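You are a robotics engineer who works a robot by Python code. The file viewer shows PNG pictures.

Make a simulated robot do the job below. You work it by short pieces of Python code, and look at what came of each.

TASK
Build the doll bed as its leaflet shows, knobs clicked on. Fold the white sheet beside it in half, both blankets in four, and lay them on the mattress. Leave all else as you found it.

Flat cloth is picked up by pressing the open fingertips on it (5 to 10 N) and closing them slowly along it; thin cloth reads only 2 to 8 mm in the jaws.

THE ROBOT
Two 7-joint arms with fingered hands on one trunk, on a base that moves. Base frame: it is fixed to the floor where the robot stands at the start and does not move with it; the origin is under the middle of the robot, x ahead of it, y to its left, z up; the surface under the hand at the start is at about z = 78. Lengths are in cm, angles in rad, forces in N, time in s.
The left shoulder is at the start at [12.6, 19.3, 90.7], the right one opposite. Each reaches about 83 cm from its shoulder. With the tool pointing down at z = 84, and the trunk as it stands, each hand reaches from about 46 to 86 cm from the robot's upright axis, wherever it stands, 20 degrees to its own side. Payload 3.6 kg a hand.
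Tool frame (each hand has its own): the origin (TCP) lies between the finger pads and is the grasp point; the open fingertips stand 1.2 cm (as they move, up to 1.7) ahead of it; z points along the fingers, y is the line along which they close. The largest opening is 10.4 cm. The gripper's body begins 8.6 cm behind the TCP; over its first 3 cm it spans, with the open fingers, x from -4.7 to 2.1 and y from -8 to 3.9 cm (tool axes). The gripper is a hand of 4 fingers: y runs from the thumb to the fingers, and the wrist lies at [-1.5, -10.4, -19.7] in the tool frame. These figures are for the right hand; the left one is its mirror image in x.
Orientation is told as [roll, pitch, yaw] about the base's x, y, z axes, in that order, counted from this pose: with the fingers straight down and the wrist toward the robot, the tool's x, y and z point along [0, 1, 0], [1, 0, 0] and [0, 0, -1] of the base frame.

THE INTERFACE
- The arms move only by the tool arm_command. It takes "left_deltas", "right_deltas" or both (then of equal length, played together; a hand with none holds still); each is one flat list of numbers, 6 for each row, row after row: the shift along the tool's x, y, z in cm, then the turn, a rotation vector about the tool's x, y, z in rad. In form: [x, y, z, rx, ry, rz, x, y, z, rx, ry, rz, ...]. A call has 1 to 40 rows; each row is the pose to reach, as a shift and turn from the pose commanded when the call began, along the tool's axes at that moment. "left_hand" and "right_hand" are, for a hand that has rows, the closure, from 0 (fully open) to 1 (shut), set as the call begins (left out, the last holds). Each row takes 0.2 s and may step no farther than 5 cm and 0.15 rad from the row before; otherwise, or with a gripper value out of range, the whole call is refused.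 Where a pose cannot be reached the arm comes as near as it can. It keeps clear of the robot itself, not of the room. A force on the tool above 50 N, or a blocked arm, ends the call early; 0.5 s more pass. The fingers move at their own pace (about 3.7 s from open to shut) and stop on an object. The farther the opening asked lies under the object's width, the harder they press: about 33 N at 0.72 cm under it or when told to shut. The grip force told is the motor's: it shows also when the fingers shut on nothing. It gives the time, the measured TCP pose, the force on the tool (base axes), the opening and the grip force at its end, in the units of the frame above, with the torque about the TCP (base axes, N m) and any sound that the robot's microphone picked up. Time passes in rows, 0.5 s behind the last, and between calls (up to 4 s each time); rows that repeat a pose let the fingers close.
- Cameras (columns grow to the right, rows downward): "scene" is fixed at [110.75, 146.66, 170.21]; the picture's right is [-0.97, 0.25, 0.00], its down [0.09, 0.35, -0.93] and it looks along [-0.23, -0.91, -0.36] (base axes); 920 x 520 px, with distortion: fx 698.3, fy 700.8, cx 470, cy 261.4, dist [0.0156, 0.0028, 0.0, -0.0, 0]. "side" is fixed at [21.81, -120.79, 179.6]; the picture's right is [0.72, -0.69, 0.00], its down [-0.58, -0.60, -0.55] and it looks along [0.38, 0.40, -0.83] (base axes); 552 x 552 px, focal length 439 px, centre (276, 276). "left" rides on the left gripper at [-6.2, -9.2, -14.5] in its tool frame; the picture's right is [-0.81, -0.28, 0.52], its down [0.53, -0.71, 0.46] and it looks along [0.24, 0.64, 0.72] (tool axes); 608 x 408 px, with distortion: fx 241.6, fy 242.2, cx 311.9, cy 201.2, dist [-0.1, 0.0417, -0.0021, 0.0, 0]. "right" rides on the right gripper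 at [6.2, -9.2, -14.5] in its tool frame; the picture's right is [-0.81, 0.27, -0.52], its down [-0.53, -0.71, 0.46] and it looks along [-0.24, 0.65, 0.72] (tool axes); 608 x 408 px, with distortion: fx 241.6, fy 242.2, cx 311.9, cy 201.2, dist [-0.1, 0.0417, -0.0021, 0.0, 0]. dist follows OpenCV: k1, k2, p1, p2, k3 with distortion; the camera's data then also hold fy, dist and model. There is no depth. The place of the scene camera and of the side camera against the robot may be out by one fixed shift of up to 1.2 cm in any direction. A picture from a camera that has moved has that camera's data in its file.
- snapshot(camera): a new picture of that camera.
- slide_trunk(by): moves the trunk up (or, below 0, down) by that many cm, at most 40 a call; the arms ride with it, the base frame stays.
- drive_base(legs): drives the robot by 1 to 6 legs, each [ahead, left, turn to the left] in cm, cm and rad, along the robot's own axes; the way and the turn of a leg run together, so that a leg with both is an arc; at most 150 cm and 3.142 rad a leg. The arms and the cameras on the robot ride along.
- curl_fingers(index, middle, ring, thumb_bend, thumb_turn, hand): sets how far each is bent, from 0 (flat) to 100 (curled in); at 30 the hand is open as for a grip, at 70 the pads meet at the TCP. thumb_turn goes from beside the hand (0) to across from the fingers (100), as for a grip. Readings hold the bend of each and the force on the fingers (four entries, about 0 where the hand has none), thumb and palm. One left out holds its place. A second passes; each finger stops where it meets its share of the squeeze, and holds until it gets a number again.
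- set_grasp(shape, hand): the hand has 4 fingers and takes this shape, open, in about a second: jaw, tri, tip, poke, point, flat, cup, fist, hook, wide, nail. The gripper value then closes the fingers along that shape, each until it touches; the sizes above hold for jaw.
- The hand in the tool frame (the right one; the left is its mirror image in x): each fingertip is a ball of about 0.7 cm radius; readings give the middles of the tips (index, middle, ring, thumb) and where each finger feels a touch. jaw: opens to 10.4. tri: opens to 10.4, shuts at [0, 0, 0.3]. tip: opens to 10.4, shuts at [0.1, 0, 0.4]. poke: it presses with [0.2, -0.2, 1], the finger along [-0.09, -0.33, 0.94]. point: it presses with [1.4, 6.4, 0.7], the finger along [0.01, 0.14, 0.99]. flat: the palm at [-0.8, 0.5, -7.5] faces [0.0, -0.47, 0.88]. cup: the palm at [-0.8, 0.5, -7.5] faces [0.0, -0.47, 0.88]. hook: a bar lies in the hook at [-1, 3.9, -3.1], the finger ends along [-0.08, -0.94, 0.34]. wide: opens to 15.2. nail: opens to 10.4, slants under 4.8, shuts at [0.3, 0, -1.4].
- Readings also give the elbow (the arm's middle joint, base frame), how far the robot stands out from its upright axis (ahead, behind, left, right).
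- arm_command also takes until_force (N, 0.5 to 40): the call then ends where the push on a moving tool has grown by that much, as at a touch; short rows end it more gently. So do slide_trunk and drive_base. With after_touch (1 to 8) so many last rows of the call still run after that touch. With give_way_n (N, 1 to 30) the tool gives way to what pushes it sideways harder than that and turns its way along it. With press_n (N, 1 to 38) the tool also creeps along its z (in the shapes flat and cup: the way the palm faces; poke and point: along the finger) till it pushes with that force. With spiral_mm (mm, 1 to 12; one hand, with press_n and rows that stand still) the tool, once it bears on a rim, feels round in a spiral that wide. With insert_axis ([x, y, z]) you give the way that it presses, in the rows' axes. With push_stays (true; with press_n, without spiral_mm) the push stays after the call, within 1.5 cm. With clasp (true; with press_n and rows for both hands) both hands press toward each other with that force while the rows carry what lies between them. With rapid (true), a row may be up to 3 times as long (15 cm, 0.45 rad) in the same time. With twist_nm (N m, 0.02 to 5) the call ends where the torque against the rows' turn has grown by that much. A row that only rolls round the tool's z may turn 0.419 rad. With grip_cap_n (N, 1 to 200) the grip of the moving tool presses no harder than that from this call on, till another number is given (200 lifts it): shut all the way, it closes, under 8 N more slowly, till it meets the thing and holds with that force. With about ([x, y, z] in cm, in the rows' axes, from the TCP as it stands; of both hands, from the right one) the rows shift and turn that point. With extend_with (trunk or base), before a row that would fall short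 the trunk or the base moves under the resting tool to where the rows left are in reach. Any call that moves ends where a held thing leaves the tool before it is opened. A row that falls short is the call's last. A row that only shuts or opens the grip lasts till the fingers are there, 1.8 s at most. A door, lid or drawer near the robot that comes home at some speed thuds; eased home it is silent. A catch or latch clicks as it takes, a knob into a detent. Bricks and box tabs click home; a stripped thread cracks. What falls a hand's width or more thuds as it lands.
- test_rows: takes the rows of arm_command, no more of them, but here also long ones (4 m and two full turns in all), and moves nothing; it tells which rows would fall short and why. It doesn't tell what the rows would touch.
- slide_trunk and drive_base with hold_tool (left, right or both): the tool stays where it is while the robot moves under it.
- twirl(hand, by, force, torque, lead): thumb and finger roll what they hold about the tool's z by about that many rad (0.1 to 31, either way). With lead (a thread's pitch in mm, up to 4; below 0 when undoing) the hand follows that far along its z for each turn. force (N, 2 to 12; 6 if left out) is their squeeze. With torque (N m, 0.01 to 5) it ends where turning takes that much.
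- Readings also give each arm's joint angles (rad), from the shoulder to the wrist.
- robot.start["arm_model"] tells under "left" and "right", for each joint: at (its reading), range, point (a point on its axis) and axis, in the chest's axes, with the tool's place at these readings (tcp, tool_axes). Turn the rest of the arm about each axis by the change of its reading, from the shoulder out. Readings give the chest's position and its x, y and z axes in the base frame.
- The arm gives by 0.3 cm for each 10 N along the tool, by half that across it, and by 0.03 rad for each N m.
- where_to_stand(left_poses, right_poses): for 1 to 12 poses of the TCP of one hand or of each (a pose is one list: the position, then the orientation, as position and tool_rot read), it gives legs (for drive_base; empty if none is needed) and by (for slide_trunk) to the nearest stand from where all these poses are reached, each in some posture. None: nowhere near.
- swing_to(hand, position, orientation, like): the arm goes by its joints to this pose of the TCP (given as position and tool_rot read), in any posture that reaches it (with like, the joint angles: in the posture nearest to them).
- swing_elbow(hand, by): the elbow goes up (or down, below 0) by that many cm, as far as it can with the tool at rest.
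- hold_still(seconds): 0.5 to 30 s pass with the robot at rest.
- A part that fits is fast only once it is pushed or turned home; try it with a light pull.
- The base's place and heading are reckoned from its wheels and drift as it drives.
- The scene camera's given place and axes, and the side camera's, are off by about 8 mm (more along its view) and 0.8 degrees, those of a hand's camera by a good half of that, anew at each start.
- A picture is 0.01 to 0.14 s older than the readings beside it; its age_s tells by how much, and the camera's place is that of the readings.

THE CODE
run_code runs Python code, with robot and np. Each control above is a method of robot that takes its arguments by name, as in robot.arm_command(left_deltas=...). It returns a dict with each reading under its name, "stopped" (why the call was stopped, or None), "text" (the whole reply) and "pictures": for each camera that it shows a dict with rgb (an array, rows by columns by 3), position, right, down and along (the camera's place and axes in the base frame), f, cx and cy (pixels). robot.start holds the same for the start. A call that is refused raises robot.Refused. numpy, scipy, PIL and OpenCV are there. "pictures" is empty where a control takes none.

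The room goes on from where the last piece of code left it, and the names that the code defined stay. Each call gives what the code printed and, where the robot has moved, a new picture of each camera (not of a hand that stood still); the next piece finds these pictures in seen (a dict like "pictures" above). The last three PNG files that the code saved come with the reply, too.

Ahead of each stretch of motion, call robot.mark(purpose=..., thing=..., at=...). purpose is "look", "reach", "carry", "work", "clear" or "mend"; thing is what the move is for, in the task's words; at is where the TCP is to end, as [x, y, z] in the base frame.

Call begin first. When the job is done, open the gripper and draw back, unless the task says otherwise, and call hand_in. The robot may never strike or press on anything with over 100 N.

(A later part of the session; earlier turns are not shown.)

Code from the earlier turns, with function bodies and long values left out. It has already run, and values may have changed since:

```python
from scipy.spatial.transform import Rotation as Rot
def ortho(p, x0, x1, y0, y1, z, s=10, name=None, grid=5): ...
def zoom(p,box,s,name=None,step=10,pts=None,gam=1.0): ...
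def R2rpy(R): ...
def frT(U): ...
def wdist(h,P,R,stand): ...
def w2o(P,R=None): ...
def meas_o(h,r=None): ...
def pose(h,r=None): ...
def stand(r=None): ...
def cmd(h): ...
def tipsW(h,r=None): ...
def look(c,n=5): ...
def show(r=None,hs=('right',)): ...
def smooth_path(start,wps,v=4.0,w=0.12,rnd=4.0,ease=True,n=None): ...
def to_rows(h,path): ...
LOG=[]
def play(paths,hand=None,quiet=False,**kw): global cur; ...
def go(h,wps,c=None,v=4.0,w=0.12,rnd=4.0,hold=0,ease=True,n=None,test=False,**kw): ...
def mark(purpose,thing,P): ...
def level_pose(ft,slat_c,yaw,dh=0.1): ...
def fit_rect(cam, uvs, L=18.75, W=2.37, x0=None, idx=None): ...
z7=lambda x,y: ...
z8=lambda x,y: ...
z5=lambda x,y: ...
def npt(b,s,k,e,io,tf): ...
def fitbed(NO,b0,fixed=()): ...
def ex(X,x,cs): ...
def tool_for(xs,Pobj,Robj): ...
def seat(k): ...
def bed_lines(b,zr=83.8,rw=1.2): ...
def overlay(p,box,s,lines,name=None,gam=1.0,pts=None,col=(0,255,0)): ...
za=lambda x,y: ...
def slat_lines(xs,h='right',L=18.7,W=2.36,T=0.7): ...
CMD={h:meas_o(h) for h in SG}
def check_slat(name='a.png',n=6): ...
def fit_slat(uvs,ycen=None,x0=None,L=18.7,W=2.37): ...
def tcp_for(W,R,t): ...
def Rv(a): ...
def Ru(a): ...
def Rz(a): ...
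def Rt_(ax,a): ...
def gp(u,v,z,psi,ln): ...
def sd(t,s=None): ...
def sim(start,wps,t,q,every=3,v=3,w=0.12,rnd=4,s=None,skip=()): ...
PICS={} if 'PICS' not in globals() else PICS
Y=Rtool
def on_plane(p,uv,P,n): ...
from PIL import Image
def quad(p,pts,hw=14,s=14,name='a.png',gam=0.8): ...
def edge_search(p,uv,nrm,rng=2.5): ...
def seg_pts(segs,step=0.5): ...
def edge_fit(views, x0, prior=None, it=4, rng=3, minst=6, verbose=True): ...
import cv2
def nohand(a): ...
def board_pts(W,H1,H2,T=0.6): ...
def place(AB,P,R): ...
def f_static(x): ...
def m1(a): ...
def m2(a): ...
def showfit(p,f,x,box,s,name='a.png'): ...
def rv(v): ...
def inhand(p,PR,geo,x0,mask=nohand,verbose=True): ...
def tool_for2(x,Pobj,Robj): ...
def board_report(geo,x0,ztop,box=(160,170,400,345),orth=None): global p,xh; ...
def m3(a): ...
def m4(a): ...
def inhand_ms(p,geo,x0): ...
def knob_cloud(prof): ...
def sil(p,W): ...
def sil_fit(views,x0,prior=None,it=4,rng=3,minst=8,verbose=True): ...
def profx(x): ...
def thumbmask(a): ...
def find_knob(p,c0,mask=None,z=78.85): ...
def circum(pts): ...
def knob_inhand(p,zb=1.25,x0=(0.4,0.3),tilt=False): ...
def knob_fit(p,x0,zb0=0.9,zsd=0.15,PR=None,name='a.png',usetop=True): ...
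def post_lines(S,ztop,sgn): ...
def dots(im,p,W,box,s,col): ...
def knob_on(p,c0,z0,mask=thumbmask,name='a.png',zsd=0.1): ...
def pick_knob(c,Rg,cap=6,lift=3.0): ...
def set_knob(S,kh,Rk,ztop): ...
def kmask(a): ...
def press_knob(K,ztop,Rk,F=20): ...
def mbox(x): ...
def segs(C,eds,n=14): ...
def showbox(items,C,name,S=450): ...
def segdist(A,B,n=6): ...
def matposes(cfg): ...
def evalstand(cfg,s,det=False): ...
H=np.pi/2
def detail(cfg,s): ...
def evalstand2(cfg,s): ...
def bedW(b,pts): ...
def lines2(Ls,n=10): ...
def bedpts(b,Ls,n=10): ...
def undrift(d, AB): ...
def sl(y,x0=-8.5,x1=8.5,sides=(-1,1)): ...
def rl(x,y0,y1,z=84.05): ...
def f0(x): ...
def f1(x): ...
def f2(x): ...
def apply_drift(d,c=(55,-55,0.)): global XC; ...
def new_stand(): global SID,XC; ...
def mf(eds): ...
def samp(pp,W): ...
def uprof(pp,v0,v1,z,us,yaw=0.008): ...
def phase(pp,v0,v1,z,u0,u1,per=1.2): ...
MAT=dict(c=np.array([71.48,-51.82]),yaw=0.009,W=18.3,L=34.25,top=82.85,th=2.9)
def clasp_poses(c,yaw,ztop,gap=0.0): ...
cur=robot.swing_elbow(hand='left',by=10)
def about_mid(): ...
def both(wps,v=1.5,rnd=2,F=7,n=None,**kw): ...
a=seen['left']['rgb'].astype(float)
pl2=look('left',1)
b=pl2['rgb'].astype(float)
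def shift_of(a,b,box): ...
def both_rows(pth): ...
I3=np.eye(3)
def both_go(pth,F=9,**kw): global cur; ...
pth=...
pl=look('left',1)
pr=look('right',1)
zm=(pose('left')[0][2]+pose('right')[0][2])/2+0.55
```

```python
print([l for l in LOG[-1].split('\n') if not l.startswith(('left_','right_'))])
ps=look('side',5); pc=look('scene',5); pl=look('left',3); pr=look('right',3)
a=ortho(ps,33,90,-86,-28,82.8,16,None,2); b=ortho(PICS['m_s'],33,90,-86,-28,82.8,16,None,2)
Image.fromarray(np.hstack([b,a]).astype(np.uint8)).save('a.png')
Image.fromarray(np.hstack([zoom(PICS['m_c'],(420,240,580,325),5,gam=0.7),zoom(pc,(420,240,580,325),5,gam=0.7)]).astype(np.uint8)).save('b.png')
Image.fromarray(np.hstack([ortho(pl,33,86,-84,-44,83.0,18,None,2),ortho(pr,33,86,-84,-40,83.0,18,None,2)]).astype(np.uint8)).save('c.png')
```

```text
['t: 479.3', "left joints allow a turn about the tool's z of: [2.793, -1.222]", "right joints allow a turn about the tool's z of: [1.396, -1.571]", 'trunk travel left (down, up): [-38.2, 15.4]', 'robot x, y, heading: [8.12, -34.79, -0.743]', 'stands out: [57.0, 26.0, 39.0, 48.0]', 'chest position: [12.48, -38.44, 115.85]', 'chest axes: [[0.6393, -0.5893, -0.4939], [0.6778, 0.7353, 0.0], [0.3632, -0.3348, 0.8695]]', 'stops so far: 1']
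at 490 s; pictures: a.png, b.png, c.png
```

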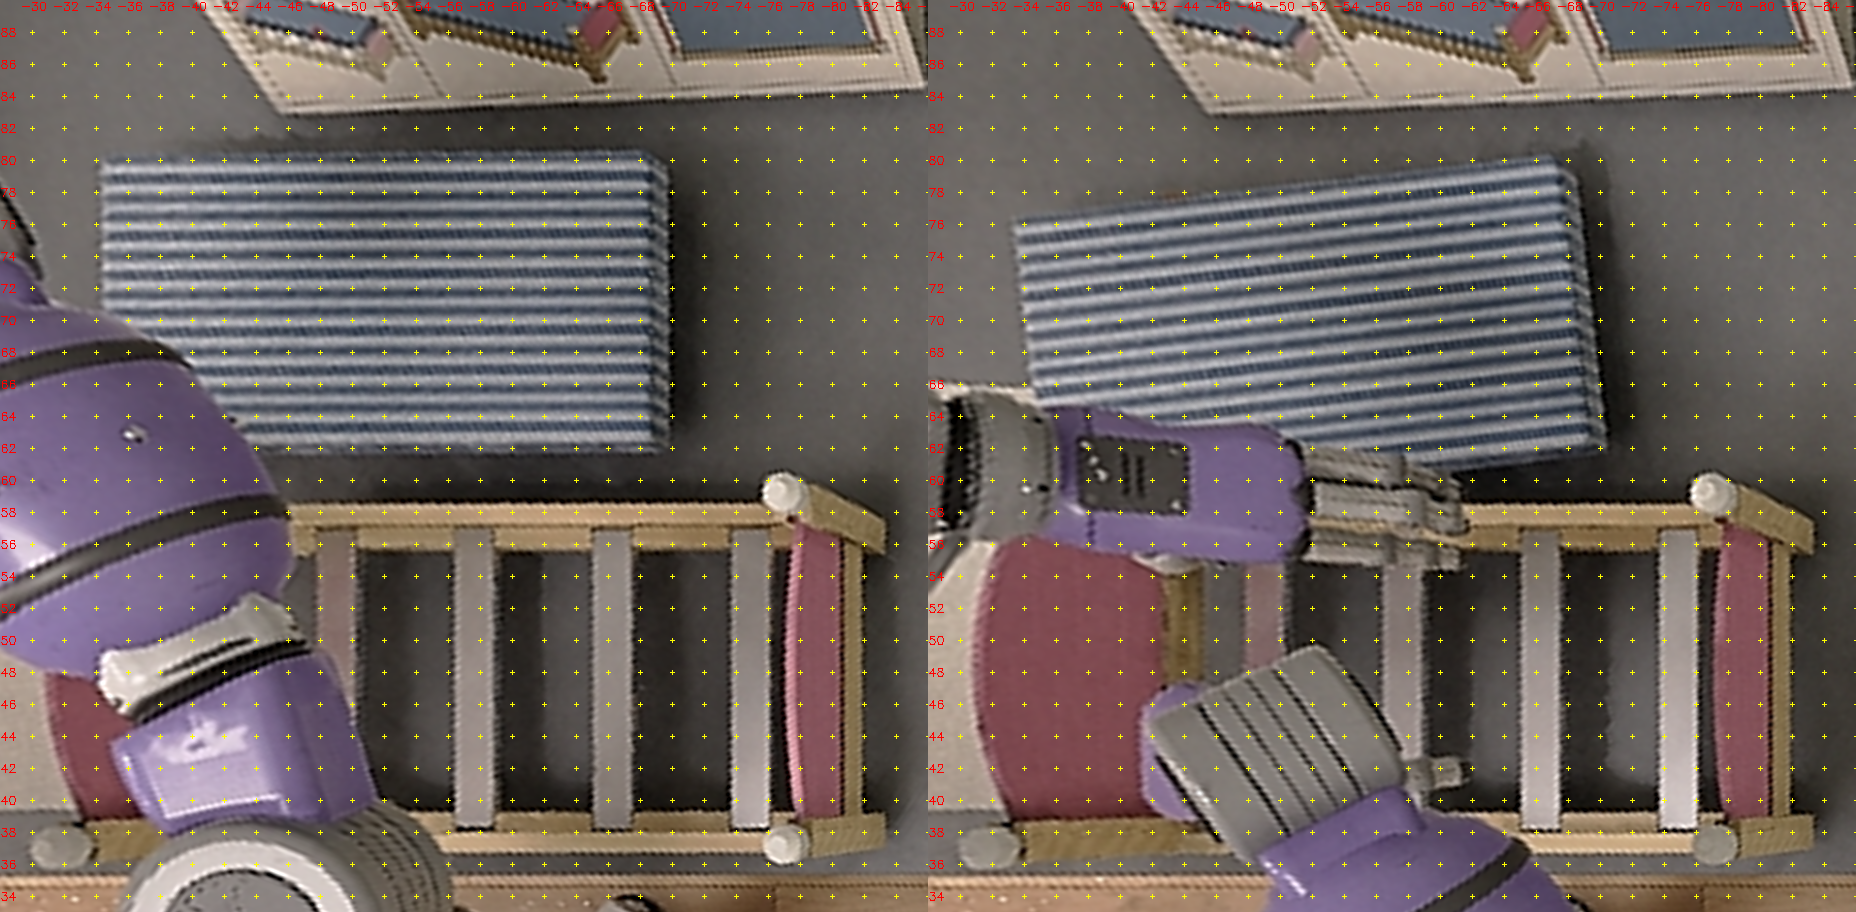

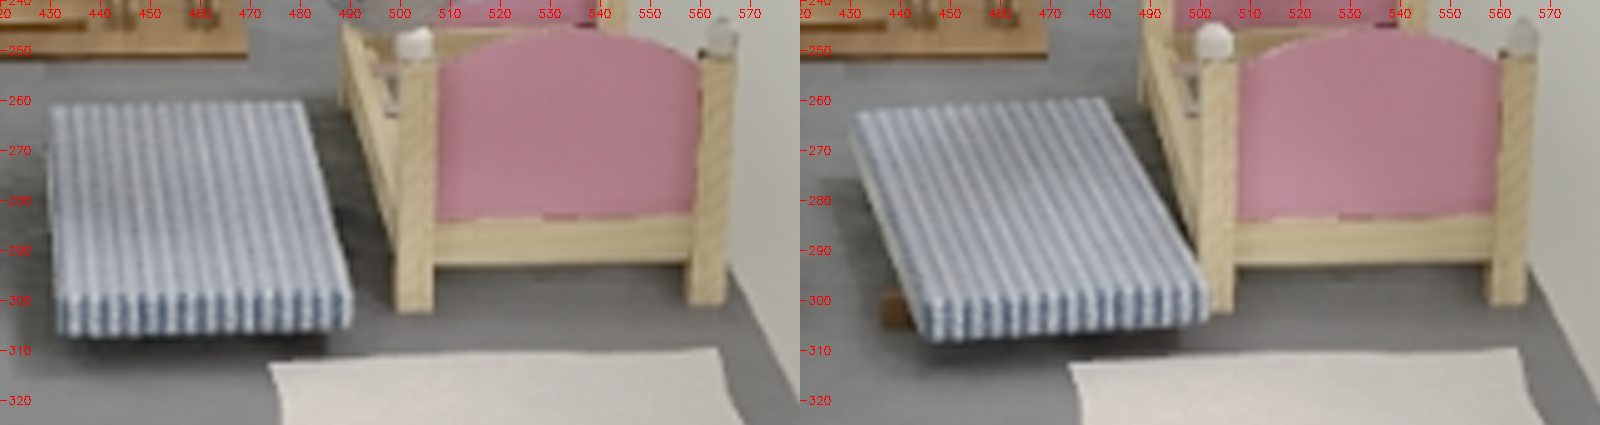

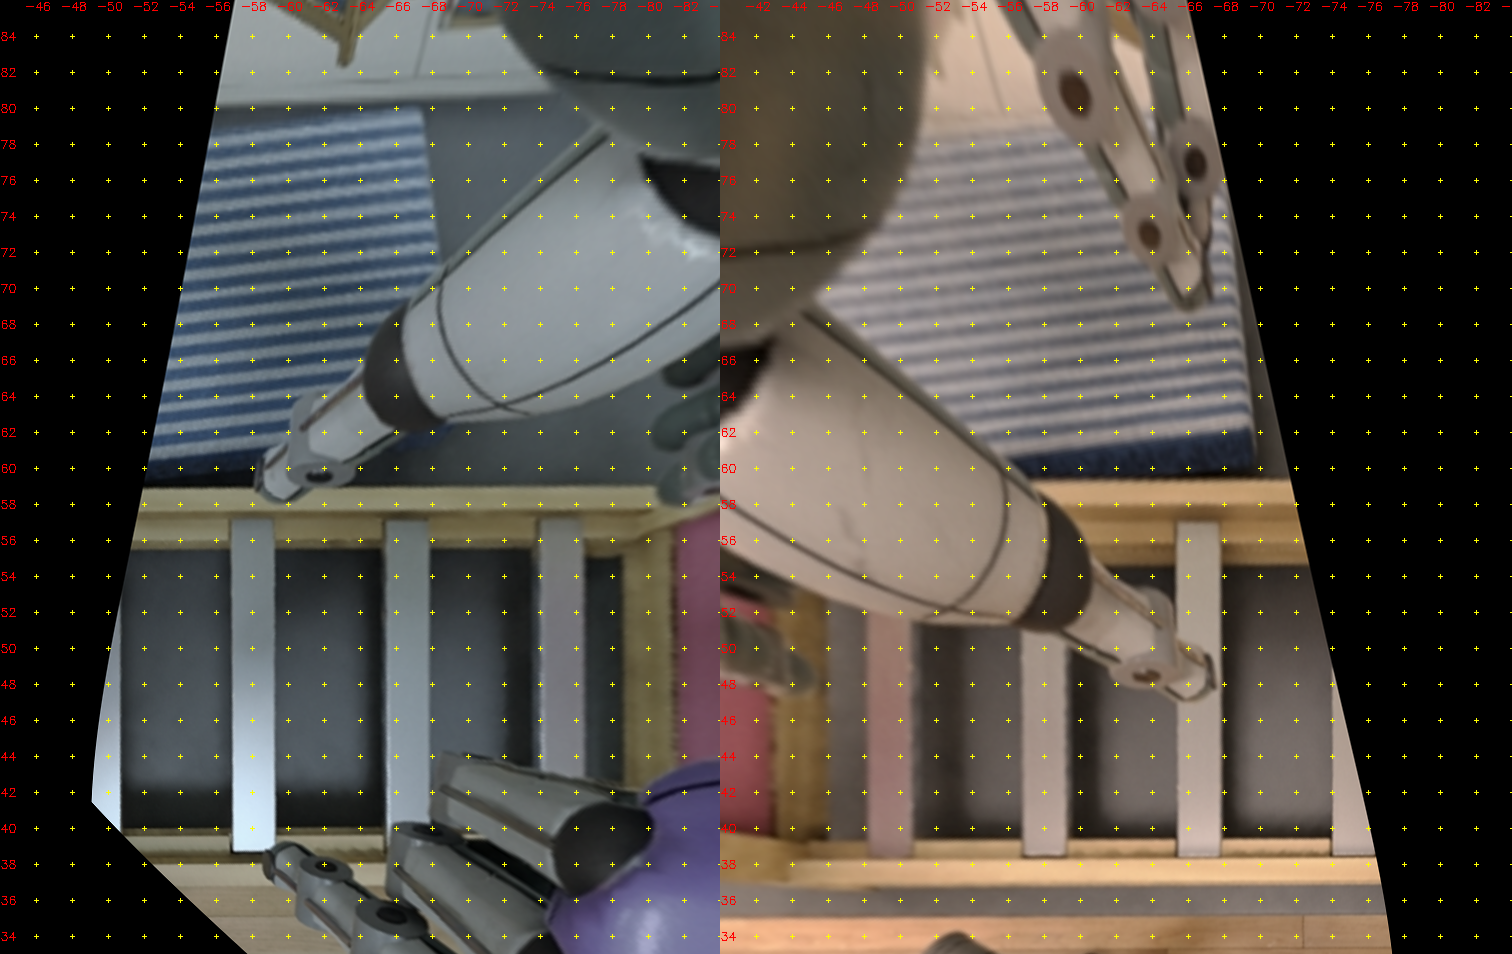

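```python
mark('mend','mattress',(60.0,-63,81.7))
cur=robot.set_grasp(shape='tip',hand='left'); LOG.append(cur['text'])
for h in ('left','right'): CMD[h]=meas_o(h)
RL_=Rz(0.12)@Rv(0.04)@Y(-H); RR_=Rz(0.06)@Y(H)
pL=smooth_path(cmd('left'),[((70,-55,96),RL_),((82.0,-49.2,87.5),RL_)],n=17,v=3)
pR=[cmd('right')]*2+smooth_path(cmd('right'),[((55,-63,95),RR_),((60.0,-63,86.5),RR_)],n=17,v=3)
print(robot.test_rows(left_deltas=to_rows('left',pL+[pL[-1]]*2),right_deltas=to_rows('right',pR))['text'][:100])
r=play({'left':pL,'right':pR},{'left':1.0,'right':1.0},grip_cap_n=200)
for h in ('left','right'): print(h,cur[h+'_fingertips'],cur[h+'_bend'],tipsW(h)[[0,3]].tolist())
pr=look('right',2)
ortho(pr,52,72,-76,-48,82.8,44,'a.png',1)
```

```text
every row is in reach
left fingertips at the last pose, as now bent (base frame): [[72.0, -68.0, 87.
t 496.4 stopped: None | trunk 23.9
 left P [ 81.94 -49.18  87.4 ] rpy [-0.04   0.    -1.448] F [ 0.   0.  -0.1] Tq [-0.02 -0.    0.01] w 6.72 g 0.1 ff [0.0, 0.0, 0.0, 0.0, 0.0, 0.0]
   q [ 1.96  0.71 -1.61  0.98  2.03 -0.93 -0.78] elb [ 61.97 -19.12 111.6 ] camfore [2.6 9.1]
 right P [ 59.91 -63.06  86.47] rpy [ 0.003 -0.004  1.63 ] F [ 0.45 -0.23  0.6 ] Tq [0.   0.04 0.01] w 4.74 g 0.1 ff [0.0, 0.0, 0.1, 0.1, 0.0, 0.0]
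   q [ 1.76  0.18 -1.16  0.86  1.76 -1.63 -1.57] elb [ 33.25 -71.5  106.2 ] camfore [8. 5.]
  > left joints allow a turn about the tool's z of: [0.349, -2.443]
  > right joints allow a turn about the tool's z of: [4.363, -0.349]
  > stops so far: 1
left [[0.03, 5.42, 0.41], [0.87, -0.46, -4.7], [2.52, -0.75, -5.5], [0.03, -2.28, 0.32]] [33.0, 93.0, 95.0, 49.0, 100.0] [[82.61490594882906, -54.560346830497444, 86.98912827624342], [81.6730395615975, -46.918167778571686, 87.07905628584291]]
right [[-0.01, 3.5, 0.46], [-0.89, -0.42, -4.68], [-2.53, -0.75, -5.65], [0.04, -2.46, 0.28]] [48.0, 93.0, 95.0, 53.0, 100.0] [[59.70962606514341, -59.564492026734186, 86.02397571292869], [60.01471744976001, -65.51755738122941, 86.18028352508598]]
at 498 s; pictures: scene, right, left, side, a.png
```

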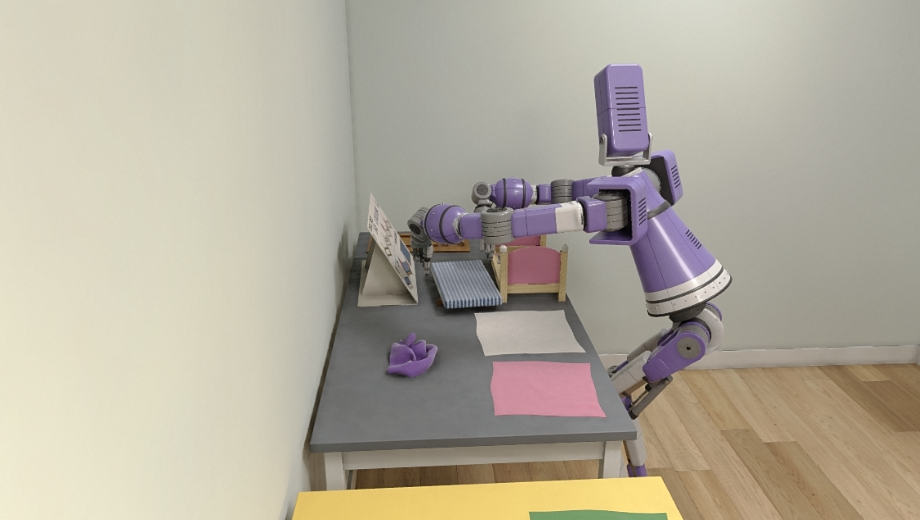

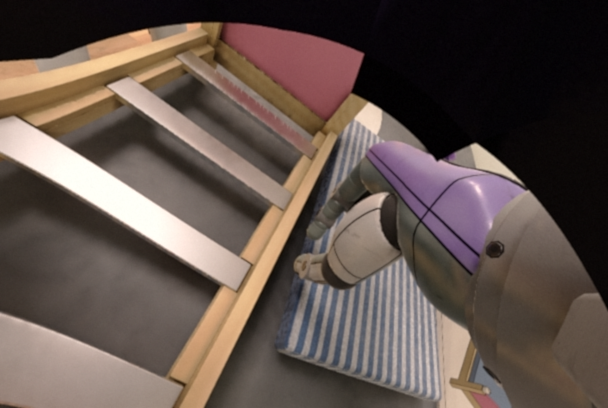

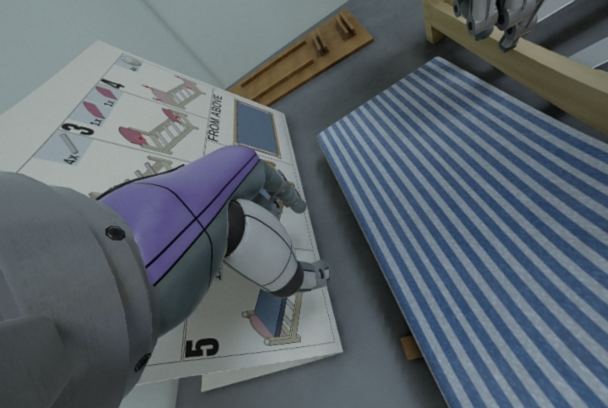

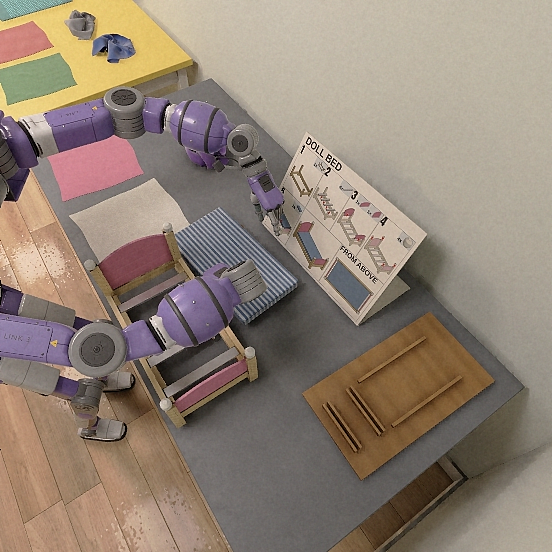

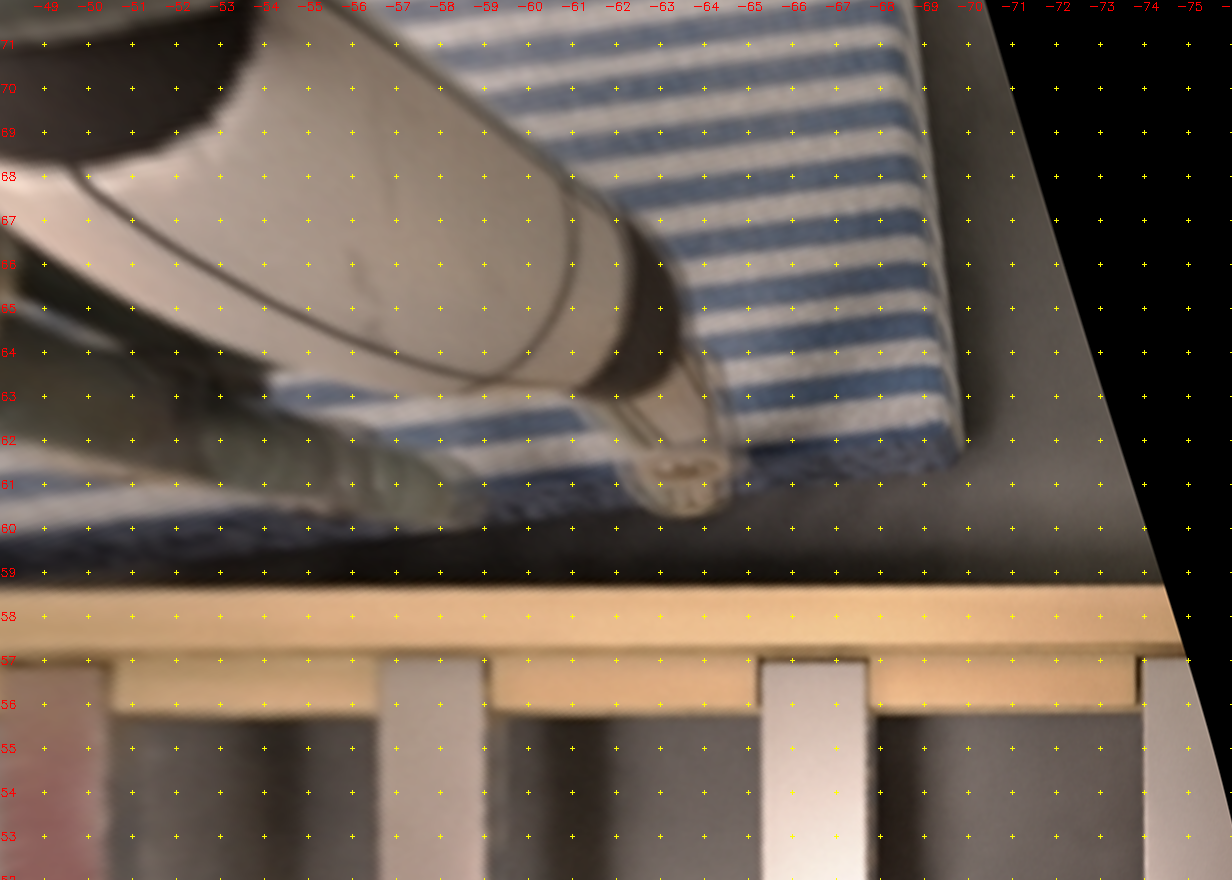

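```python
cur=robot.hold_still(seconds=1.5); show(hs=('left','right'))
for h in ('left','right'): print(h,cur[h+'_fingertips'],cur[h+'_bend'],tipsW(h)[[0,3]].tolist())
```

```text
t 501.0 stopped: None | trunk 23.9
 left P [ 81.93 -49.17  87.4 ] rpy [-0.04   0.    -1.448] F [ 0.08  0.12 -0.1 ] Tq [-0.03  0.01  0.  ] w 0.09 g 3.3 ff [0.1, 0.0, 0.0, 0.0, 0.1, 0.0]
   q [ 1.96  0.71 -1.61  0.98  2.03 -0.93 -0.78] elb [ 61.97 -19.12 111.6 ] camfore [2.6 9.1]
 right P [ 59.91 -63.08  86.45] rpy [ 0.004 -0.004  1.629] F [ 0.31 -0.05  0.8 ] Tq [-0.03  0.02  0.  ] w 0.00 g 3.1 ff [0.0, 0.0, 0.0, 0.1, 0.1, 0.0]
   q [ 1.76  0.18 -1.16  0.86  1.76 -1.63 -1.57] elb [ 33.25 -71.5  106.2 ] camfore [8. 5.]
  > left_mean force: [-0.1, 0.0, -0.1]
  > right_mean force: [0.22, -0.17, 0.83]
  > stops so far: 1
left [[-0.23, 0.68, 0.39], [0.89, -0.23, -5.48], [2.56, -0.75, -6.17], [-0.04, -0.55, 0.23]] [69.0, 97.0, 99.0, 71.0, 100.0] [[81.77422105059813, -49.87815064276018, 87.01950950526516], [81.8179579033232, -48.63336162313941, 87.17178354883546]]
right [[0.31, 0.12, 0.37], [-0.92, -0.38, -5.41], [-2.48, -0.63, -6.16], [-0.13, -0.96, 0.14]] [70.0, 97.0, 99.0, 67.0, 100.0] [[59.594527363613615, -62.97728901903759, 86.08172590546182], [60.09788870407497, -64.03056430546157, 86.30564225577471]]
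at 501 s; pictures: scene, right, left, side
```

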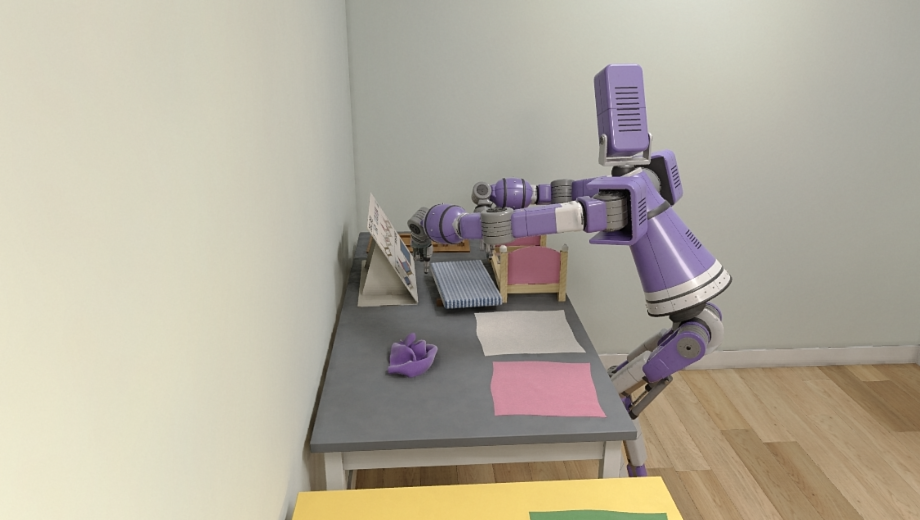

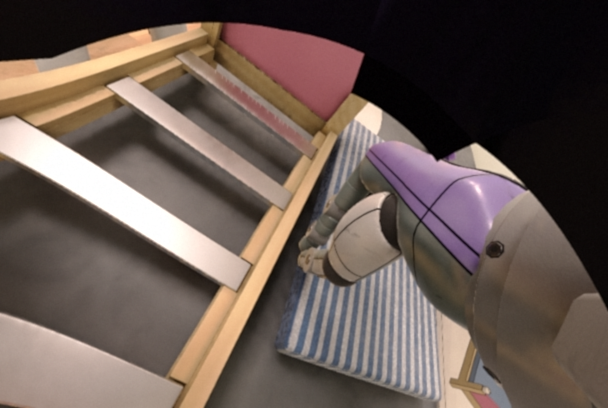

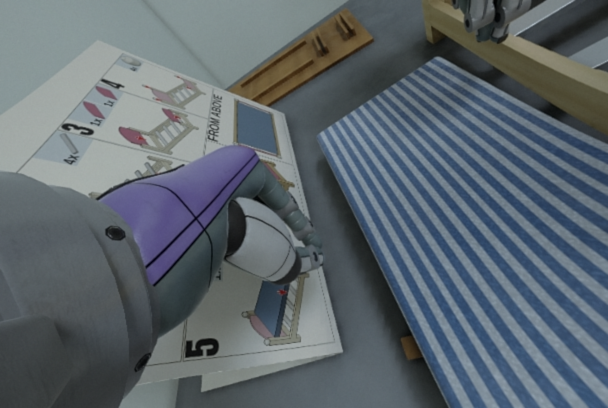

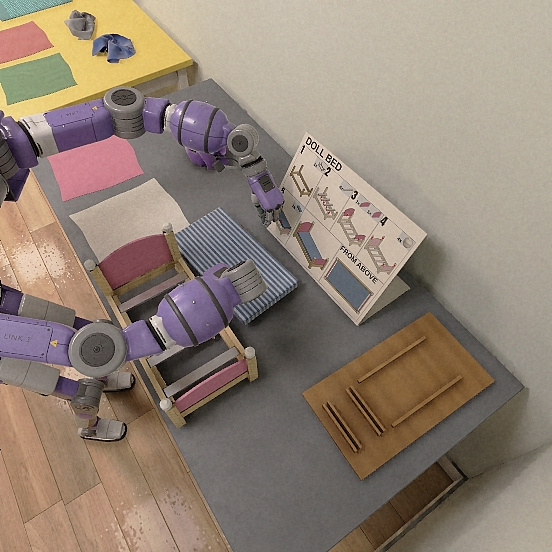

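```python
CMD['right']=meas_o('right')
r=go('right',[((60.08,-63.1,85),RR_),((60.08,-63.1,81.75),RR_),((60.15,-61,81.75),RR_),((61.2,-50.9,81.75),Rz(0.1)@Rv(-0.03)@Y(H))],v=0.7,rnd=1.0,until_force=6)
print(cur['right_fingertips'],tipsW('right')[[0,3]])
pl=look('left',2); ps=look('side',2)
ortho(pl,58,86,-72,-36,82.78,32,'a.png',1); ortho(ps,50,90,-76,-28,82.8,20,'b.png',2)
```

```text
t 508.9 stopped: None | trunk 23.9
 right P [ 61.27 -50.93  81.68] rpy [-0.031  0.004  1.663] F [ 0.13 -0.18  0.8 ] Tq [-0.05  0.03  0.02] w 0.00 g 3.1 ff [0.0, 0.0, 0.0, 0.1, 0.0, 0.0]
   q [ 1.67  0.04 -1.26  0.98  1.7  -1.42 -1.43] elb [ 34.85 -67.17 103.1 ] camfore [7.1 6.2]
  > right joints allow a turn about the tool's z of: [3.84, -0.524]
  > stops so far: 1
[[0.45, 0.09, 0.24], [-0.92, -0.38, -5.41], [-2.48, -0.63, -6.16], [-0.13, -0.96, 0.14]] [[ 60.82 -50.88  81.43]
 [ 61.49 -51.87  81.55]]
at 509 s; pictures: scene, right, side, a.png, b.png
```

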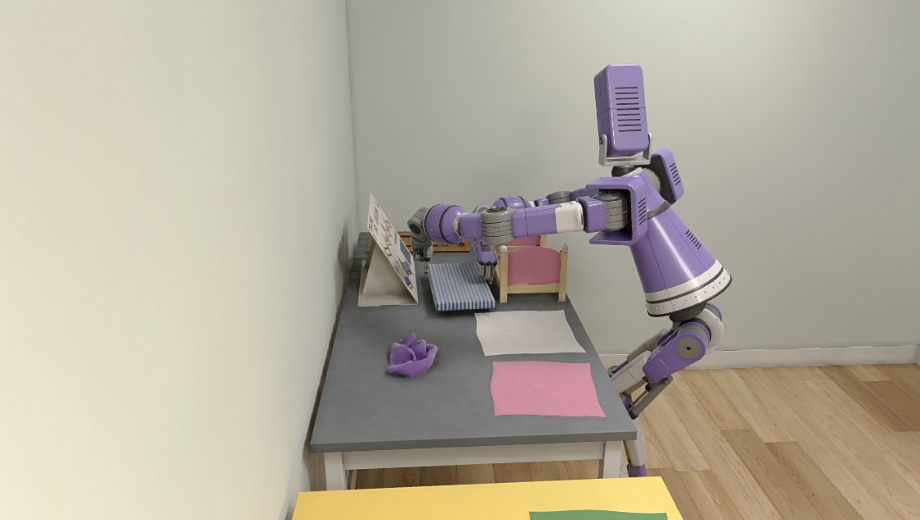

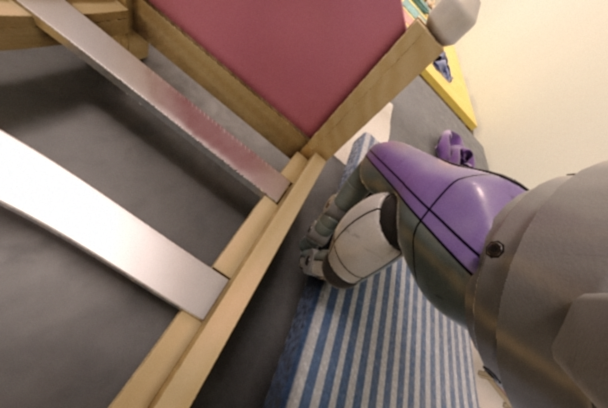

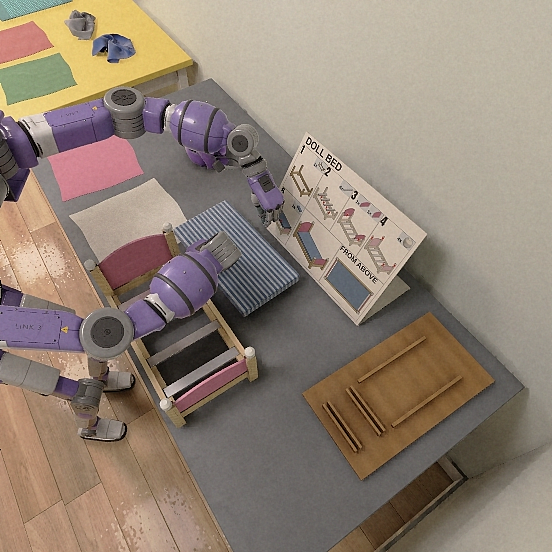

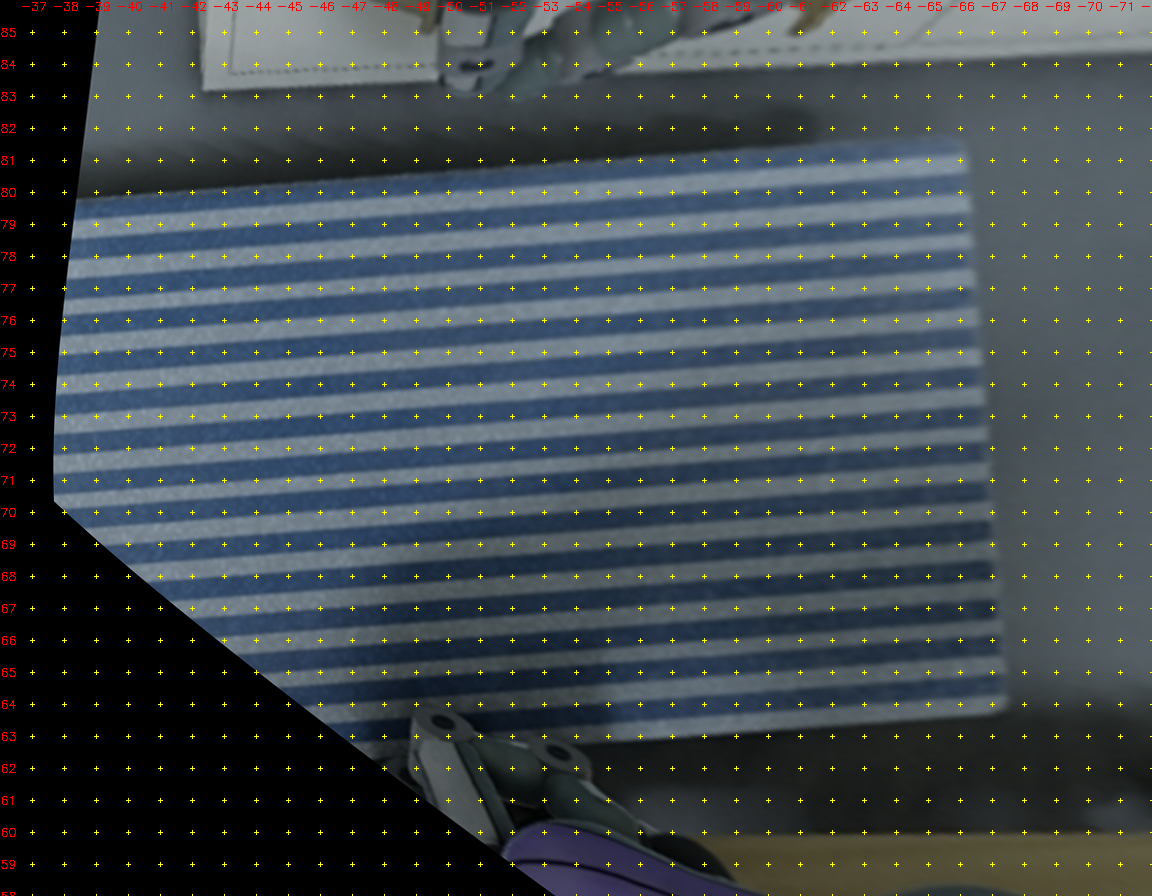

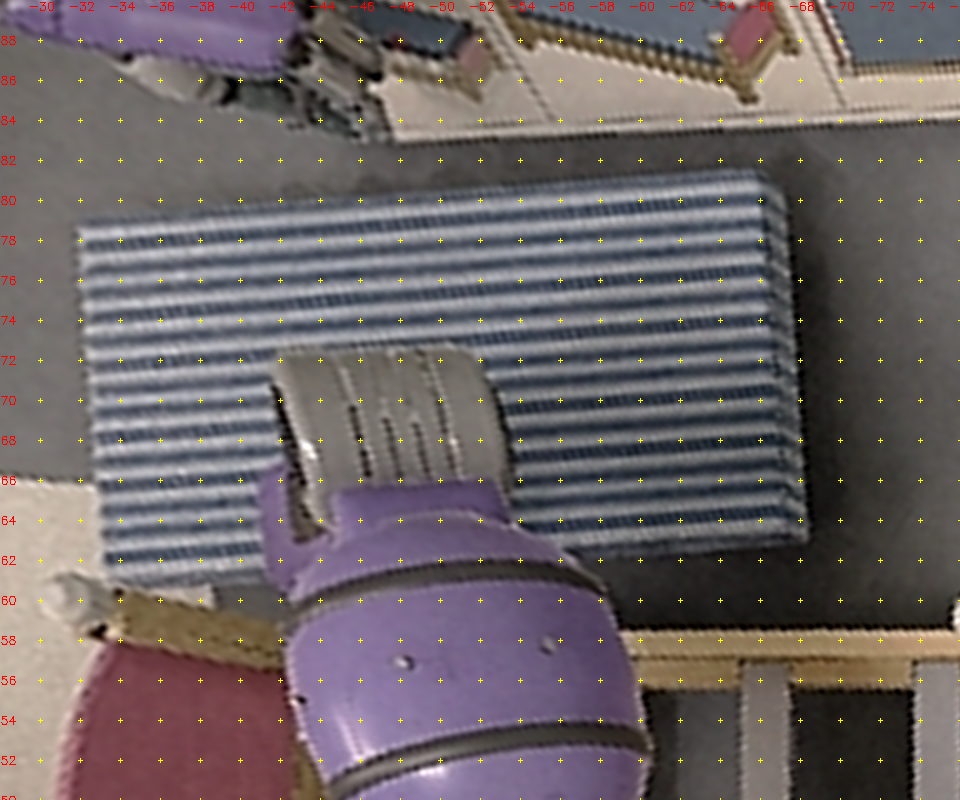

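```python
MAT.update(c=np.array([71.35,-49.77]),yaw=0.07)
def cl2(c,yaw,ztop,gaps):
    out={}
    for h,sg,y0,lean,dy in (('left',1,-H,0.05,0.10),('right',-1,H,0.04,-0.22)):
        t=np.array(cur[h+'_fingertips'])[[0,3]]
        R=Rz(yaw)@Rv(sg*lean)@Y(y0+dy); nrm=Rz(yaw)@np.array([sg,0,0.])
        tw_=t@R.T; mid=tw_.mean(0); inn=((tw_-mid)@nrm).min()
        Wp=np.array([c[0],c[1],ztop-1.35])+nrm*(MAT['W']/2+0.7+gaps[h]-inn)
        out[h]=(Wp-mid,R)
    return out
cp_=cl2(MAT['c'],MAT['yaw'],82.85,{'left':0.45,'right':0.2})
for h in cp_:
    CMD[h]=meas_o(h); P,R=cp_[h]; print(h,P,R2rpy(R),[P+R@np.array(t) for t in cur[h+'_fingertips'][::3]],wdist(h,P,R,stand()))
pL=smooth_path(cmd('left'),[(cp_['left'][0]+[0,0,3],cp_['left'][1]),cp_['left']],v=0.8,rnd=1)
pR=smooth_path(cmd('right'),[(cmd('right')[0]+[-0.15,0,0],cmd('right')[1]),cp_['right']],n=len(pL),rnd=0.3,v=0.5)
r=play({'left':pL,'right':pR},until_force=5,quiet=True); print(r['stopped'])
if r['stopped'] is None:
    both_go([(np.zeros(3),I3)]*9,F=10)
    for h in cp_: print(h,cur[h+'_fingertips'][::3])
```

```text
left [ 81.8  -48.91  81.8 ] [-0.05  0.   -1.4 ] [array([ 81.66, -49.62,  81.42]), array([ 81.8 , -48.46,  81.58])] 56.95153371557627
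right [ 61.37 -50.08  81.7 ] [-0.04 -0.01  1.42] [array([ 60.95, -49.92,  81.44]), array([ 61.36, -51.05,  81.56])] 53.707305063753864
None
t 514.2 stopped: None | trunk 23.9
 left P [ 81.52 -48.87  81.94] rpy [-0.047  0.    -1.396] F [ 9.47  0.44 -0.1 ] Tq [-0.06  0.08  0.04] w 0.42 g 3.0 ff [15.4, 0.1, 0.0, 0.0, 0.1, 0.0]
   q [ 1.86  0.7  -1.62  0.96  2.03 -0.82 -0.78] elb [ 61.56 -19.09 109.1 ] camfore [1.6 9.3]
 right P [ 61.72 -49.98  81.59] rpy [-0.031 -0.007  1.424] F [-9.25 -0.5   0.5 ] Tq [-0.01  0.03 -0.03] w 0.00 g 32.9 ff [0.9, 0.0, 0.0, 0.1, 0.1, 0.0]
   q [ 1.62  0.11 -1.25  1.14  1.61 -1.27 -1.14] elb [ 33.28 -68.66 101.8 ] camfore [6.1 7.2]
  > left_mean force: [9.08, -1.13, -0.07]
  > left_touch: [[-0.44, 0.18, -0.35], -, -, -]
  > right_mean force: [-8.85, 0.69, 0.97]
  > right_touch: [[-0.37, 1.0, -1.14], -, -, -]
  > left joints allow a turn about the tool's z of: [0.349, -0.349]
  > right joints allow a turn about the tool's z of: [3.491, -0.698]
  > stops so far: 1
left [74.0, 99.0, 100.0, 72.0, 100.0] [[80.98482982178614, -48.89109420770394, 82.18512771168912], [82.30490738290084, -49.30750157796923, 81.88713419727947]]
right [70.0, 100.0, 100.0, 71.0, 100.0] [[61.54746586881917, -49.649292977685725, 81.20516318030678], [61.7519308748466, -50.418621357021266, 81.3798855488208]]
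left [[-0.54, -0.07, -0.22], [0.7, 0.57, 0.02]]
right [[0.23, 0.3, 0.38], [-0.09, -0.43, 0.21]]
at 514 s; pictures: scene, right, left, side
```

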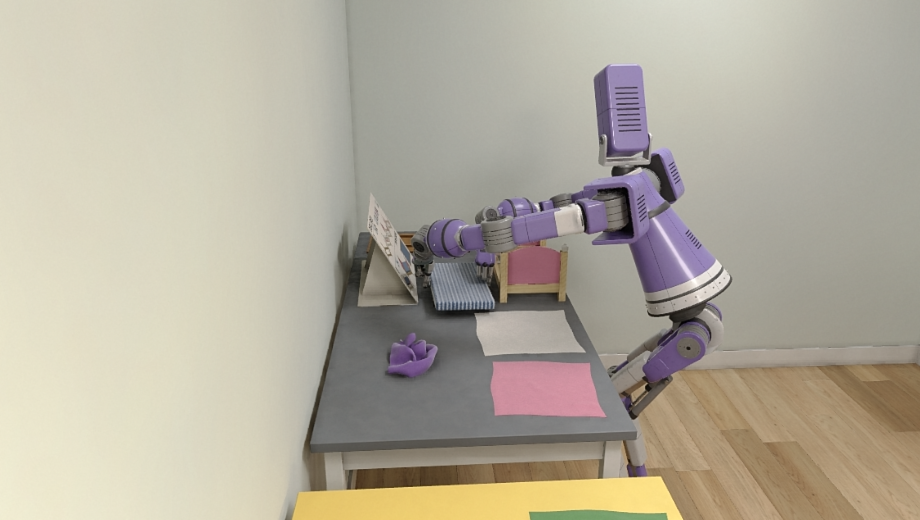

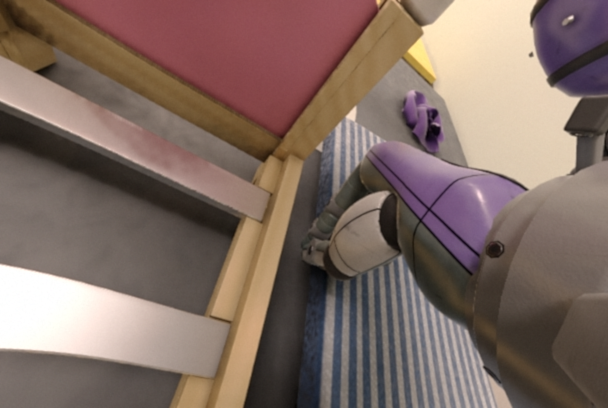

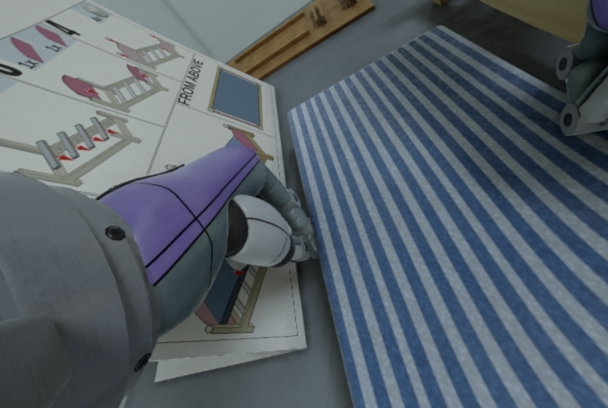

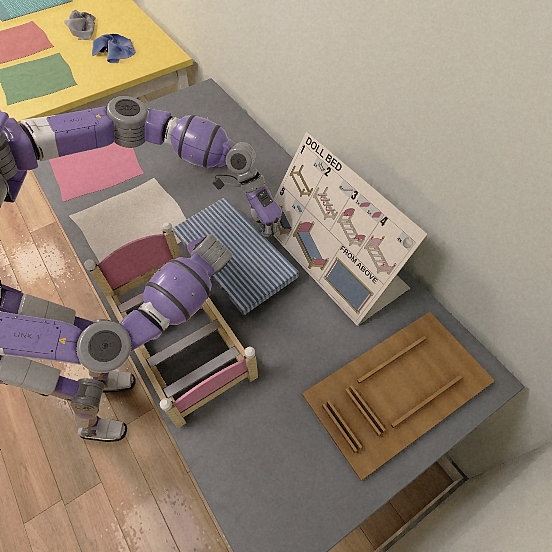

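```python
for h in ('left','right'): CMD[h]=meas_o(h)
yw=0.07
tg={'left':(np.array([82.15,-49.05,81.85]),Rz(yw)@Rv(0.05)@Y(-H)),'right':(np.array([60.95,-50.5,81.8]),Rz(yw)@Rv(-0.04)@Y(H))}
r=play({h:[(cmd(h)[0]+(tg[h][0]-cmd(h)[0])*0.7,cmd(h)[1])]+smooth_path((cmd(h)[0]+(tg[h][0]-cmd(h)[0])*0.7,cmd(h)[1]),[tg[h]],n=3) for h in tg},quiet=True)
for h in ('left','right'):
    cur=robot.curl_fingers(index=42,thumb_bend=42,hand=h); LOG.append(cur['text'])
show(hs=('left','right'))
for h in ('left','right'): print(h,cur[h+'_shape'],cur[h+'_fingertips'],cur[h+'_bend'],tipsW(h)[[0,3]].tolist())
pl=look('left',2)
ortho(pl,58,86,-72,-36,82.78,32,'a.png',1)
```

```text
t 518.4 stopped: None | trunk 23.9
 left P [ 81.8  -49.2   81.74] rpy [-0.052  0.    -1.506] F [ 0.87 -0.35  0.3 ] Tq [0.01 0.01 0.05] w 7.26 g 0.3 ff [0.9, 0.0, 0.0, 0.1, 0.0, 0.0]
   q [ 1.84  0.62 -1.56  0.81  2.09 -0.94 -0.98] elb [ 61.43 -21.34 108.3 ] camfore [3.2 8.9]
 right P [ 61.17 -50.59  81.93] rpy [-0.051  0.     1.643] F [-0.96 -0.88  1.1 ] Tq [-0.01  0.02 -0.03] w 6.00 g 0.6 ff [0.2, 0.1, 0.0, 0.0, 0.9, 0.0]
   q [ 1.65  0.07 -1.24  1.04  1.67 -1.4  -1.39] elb [ 34.33 -67.67 102.5 ] camfore [7.  6.3]
  > left_mean force: [0.83, -0.4, 0.1]
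  > left_touch: [[-1.46, 4.69, -1.17], -, -, -]
  > right_mean force: [-0.7, 0.08, 0.74]
  > right_touch: [-, -, -, [-0.67, -5.09, 0.08]]
  > stops so far: 1
left fingers [[-0.74, 4.32, 0.44], [0.82, -0.39, -5.27], [2.44, -0.68, -6.11], [0.42, -4.3, 0.24]] [42.0, 97.0, 99.0, 43.0, 100.0] [[81.31696930155027, -53.55674718187102, 81.3390574066569], [81.92260011211337, -44.878972773156555, 81.47849424811982]]
right fingers [[0.51, 2.31, 0.75], [-0.88, -0.26, -5.41], [-2.57, -0.59, -6.06], [0.05, -5.07, 0.19]] [52.0, 97.0, 99.0, 39.0, 100.0] [[60.53510631624125, -48.31969056209209, 81.15497643747455], [61.49942593922719, -55.649091838750984, 81.73769814672806]]
at 519 s; pictures: scene, right, left, side, a.png
```

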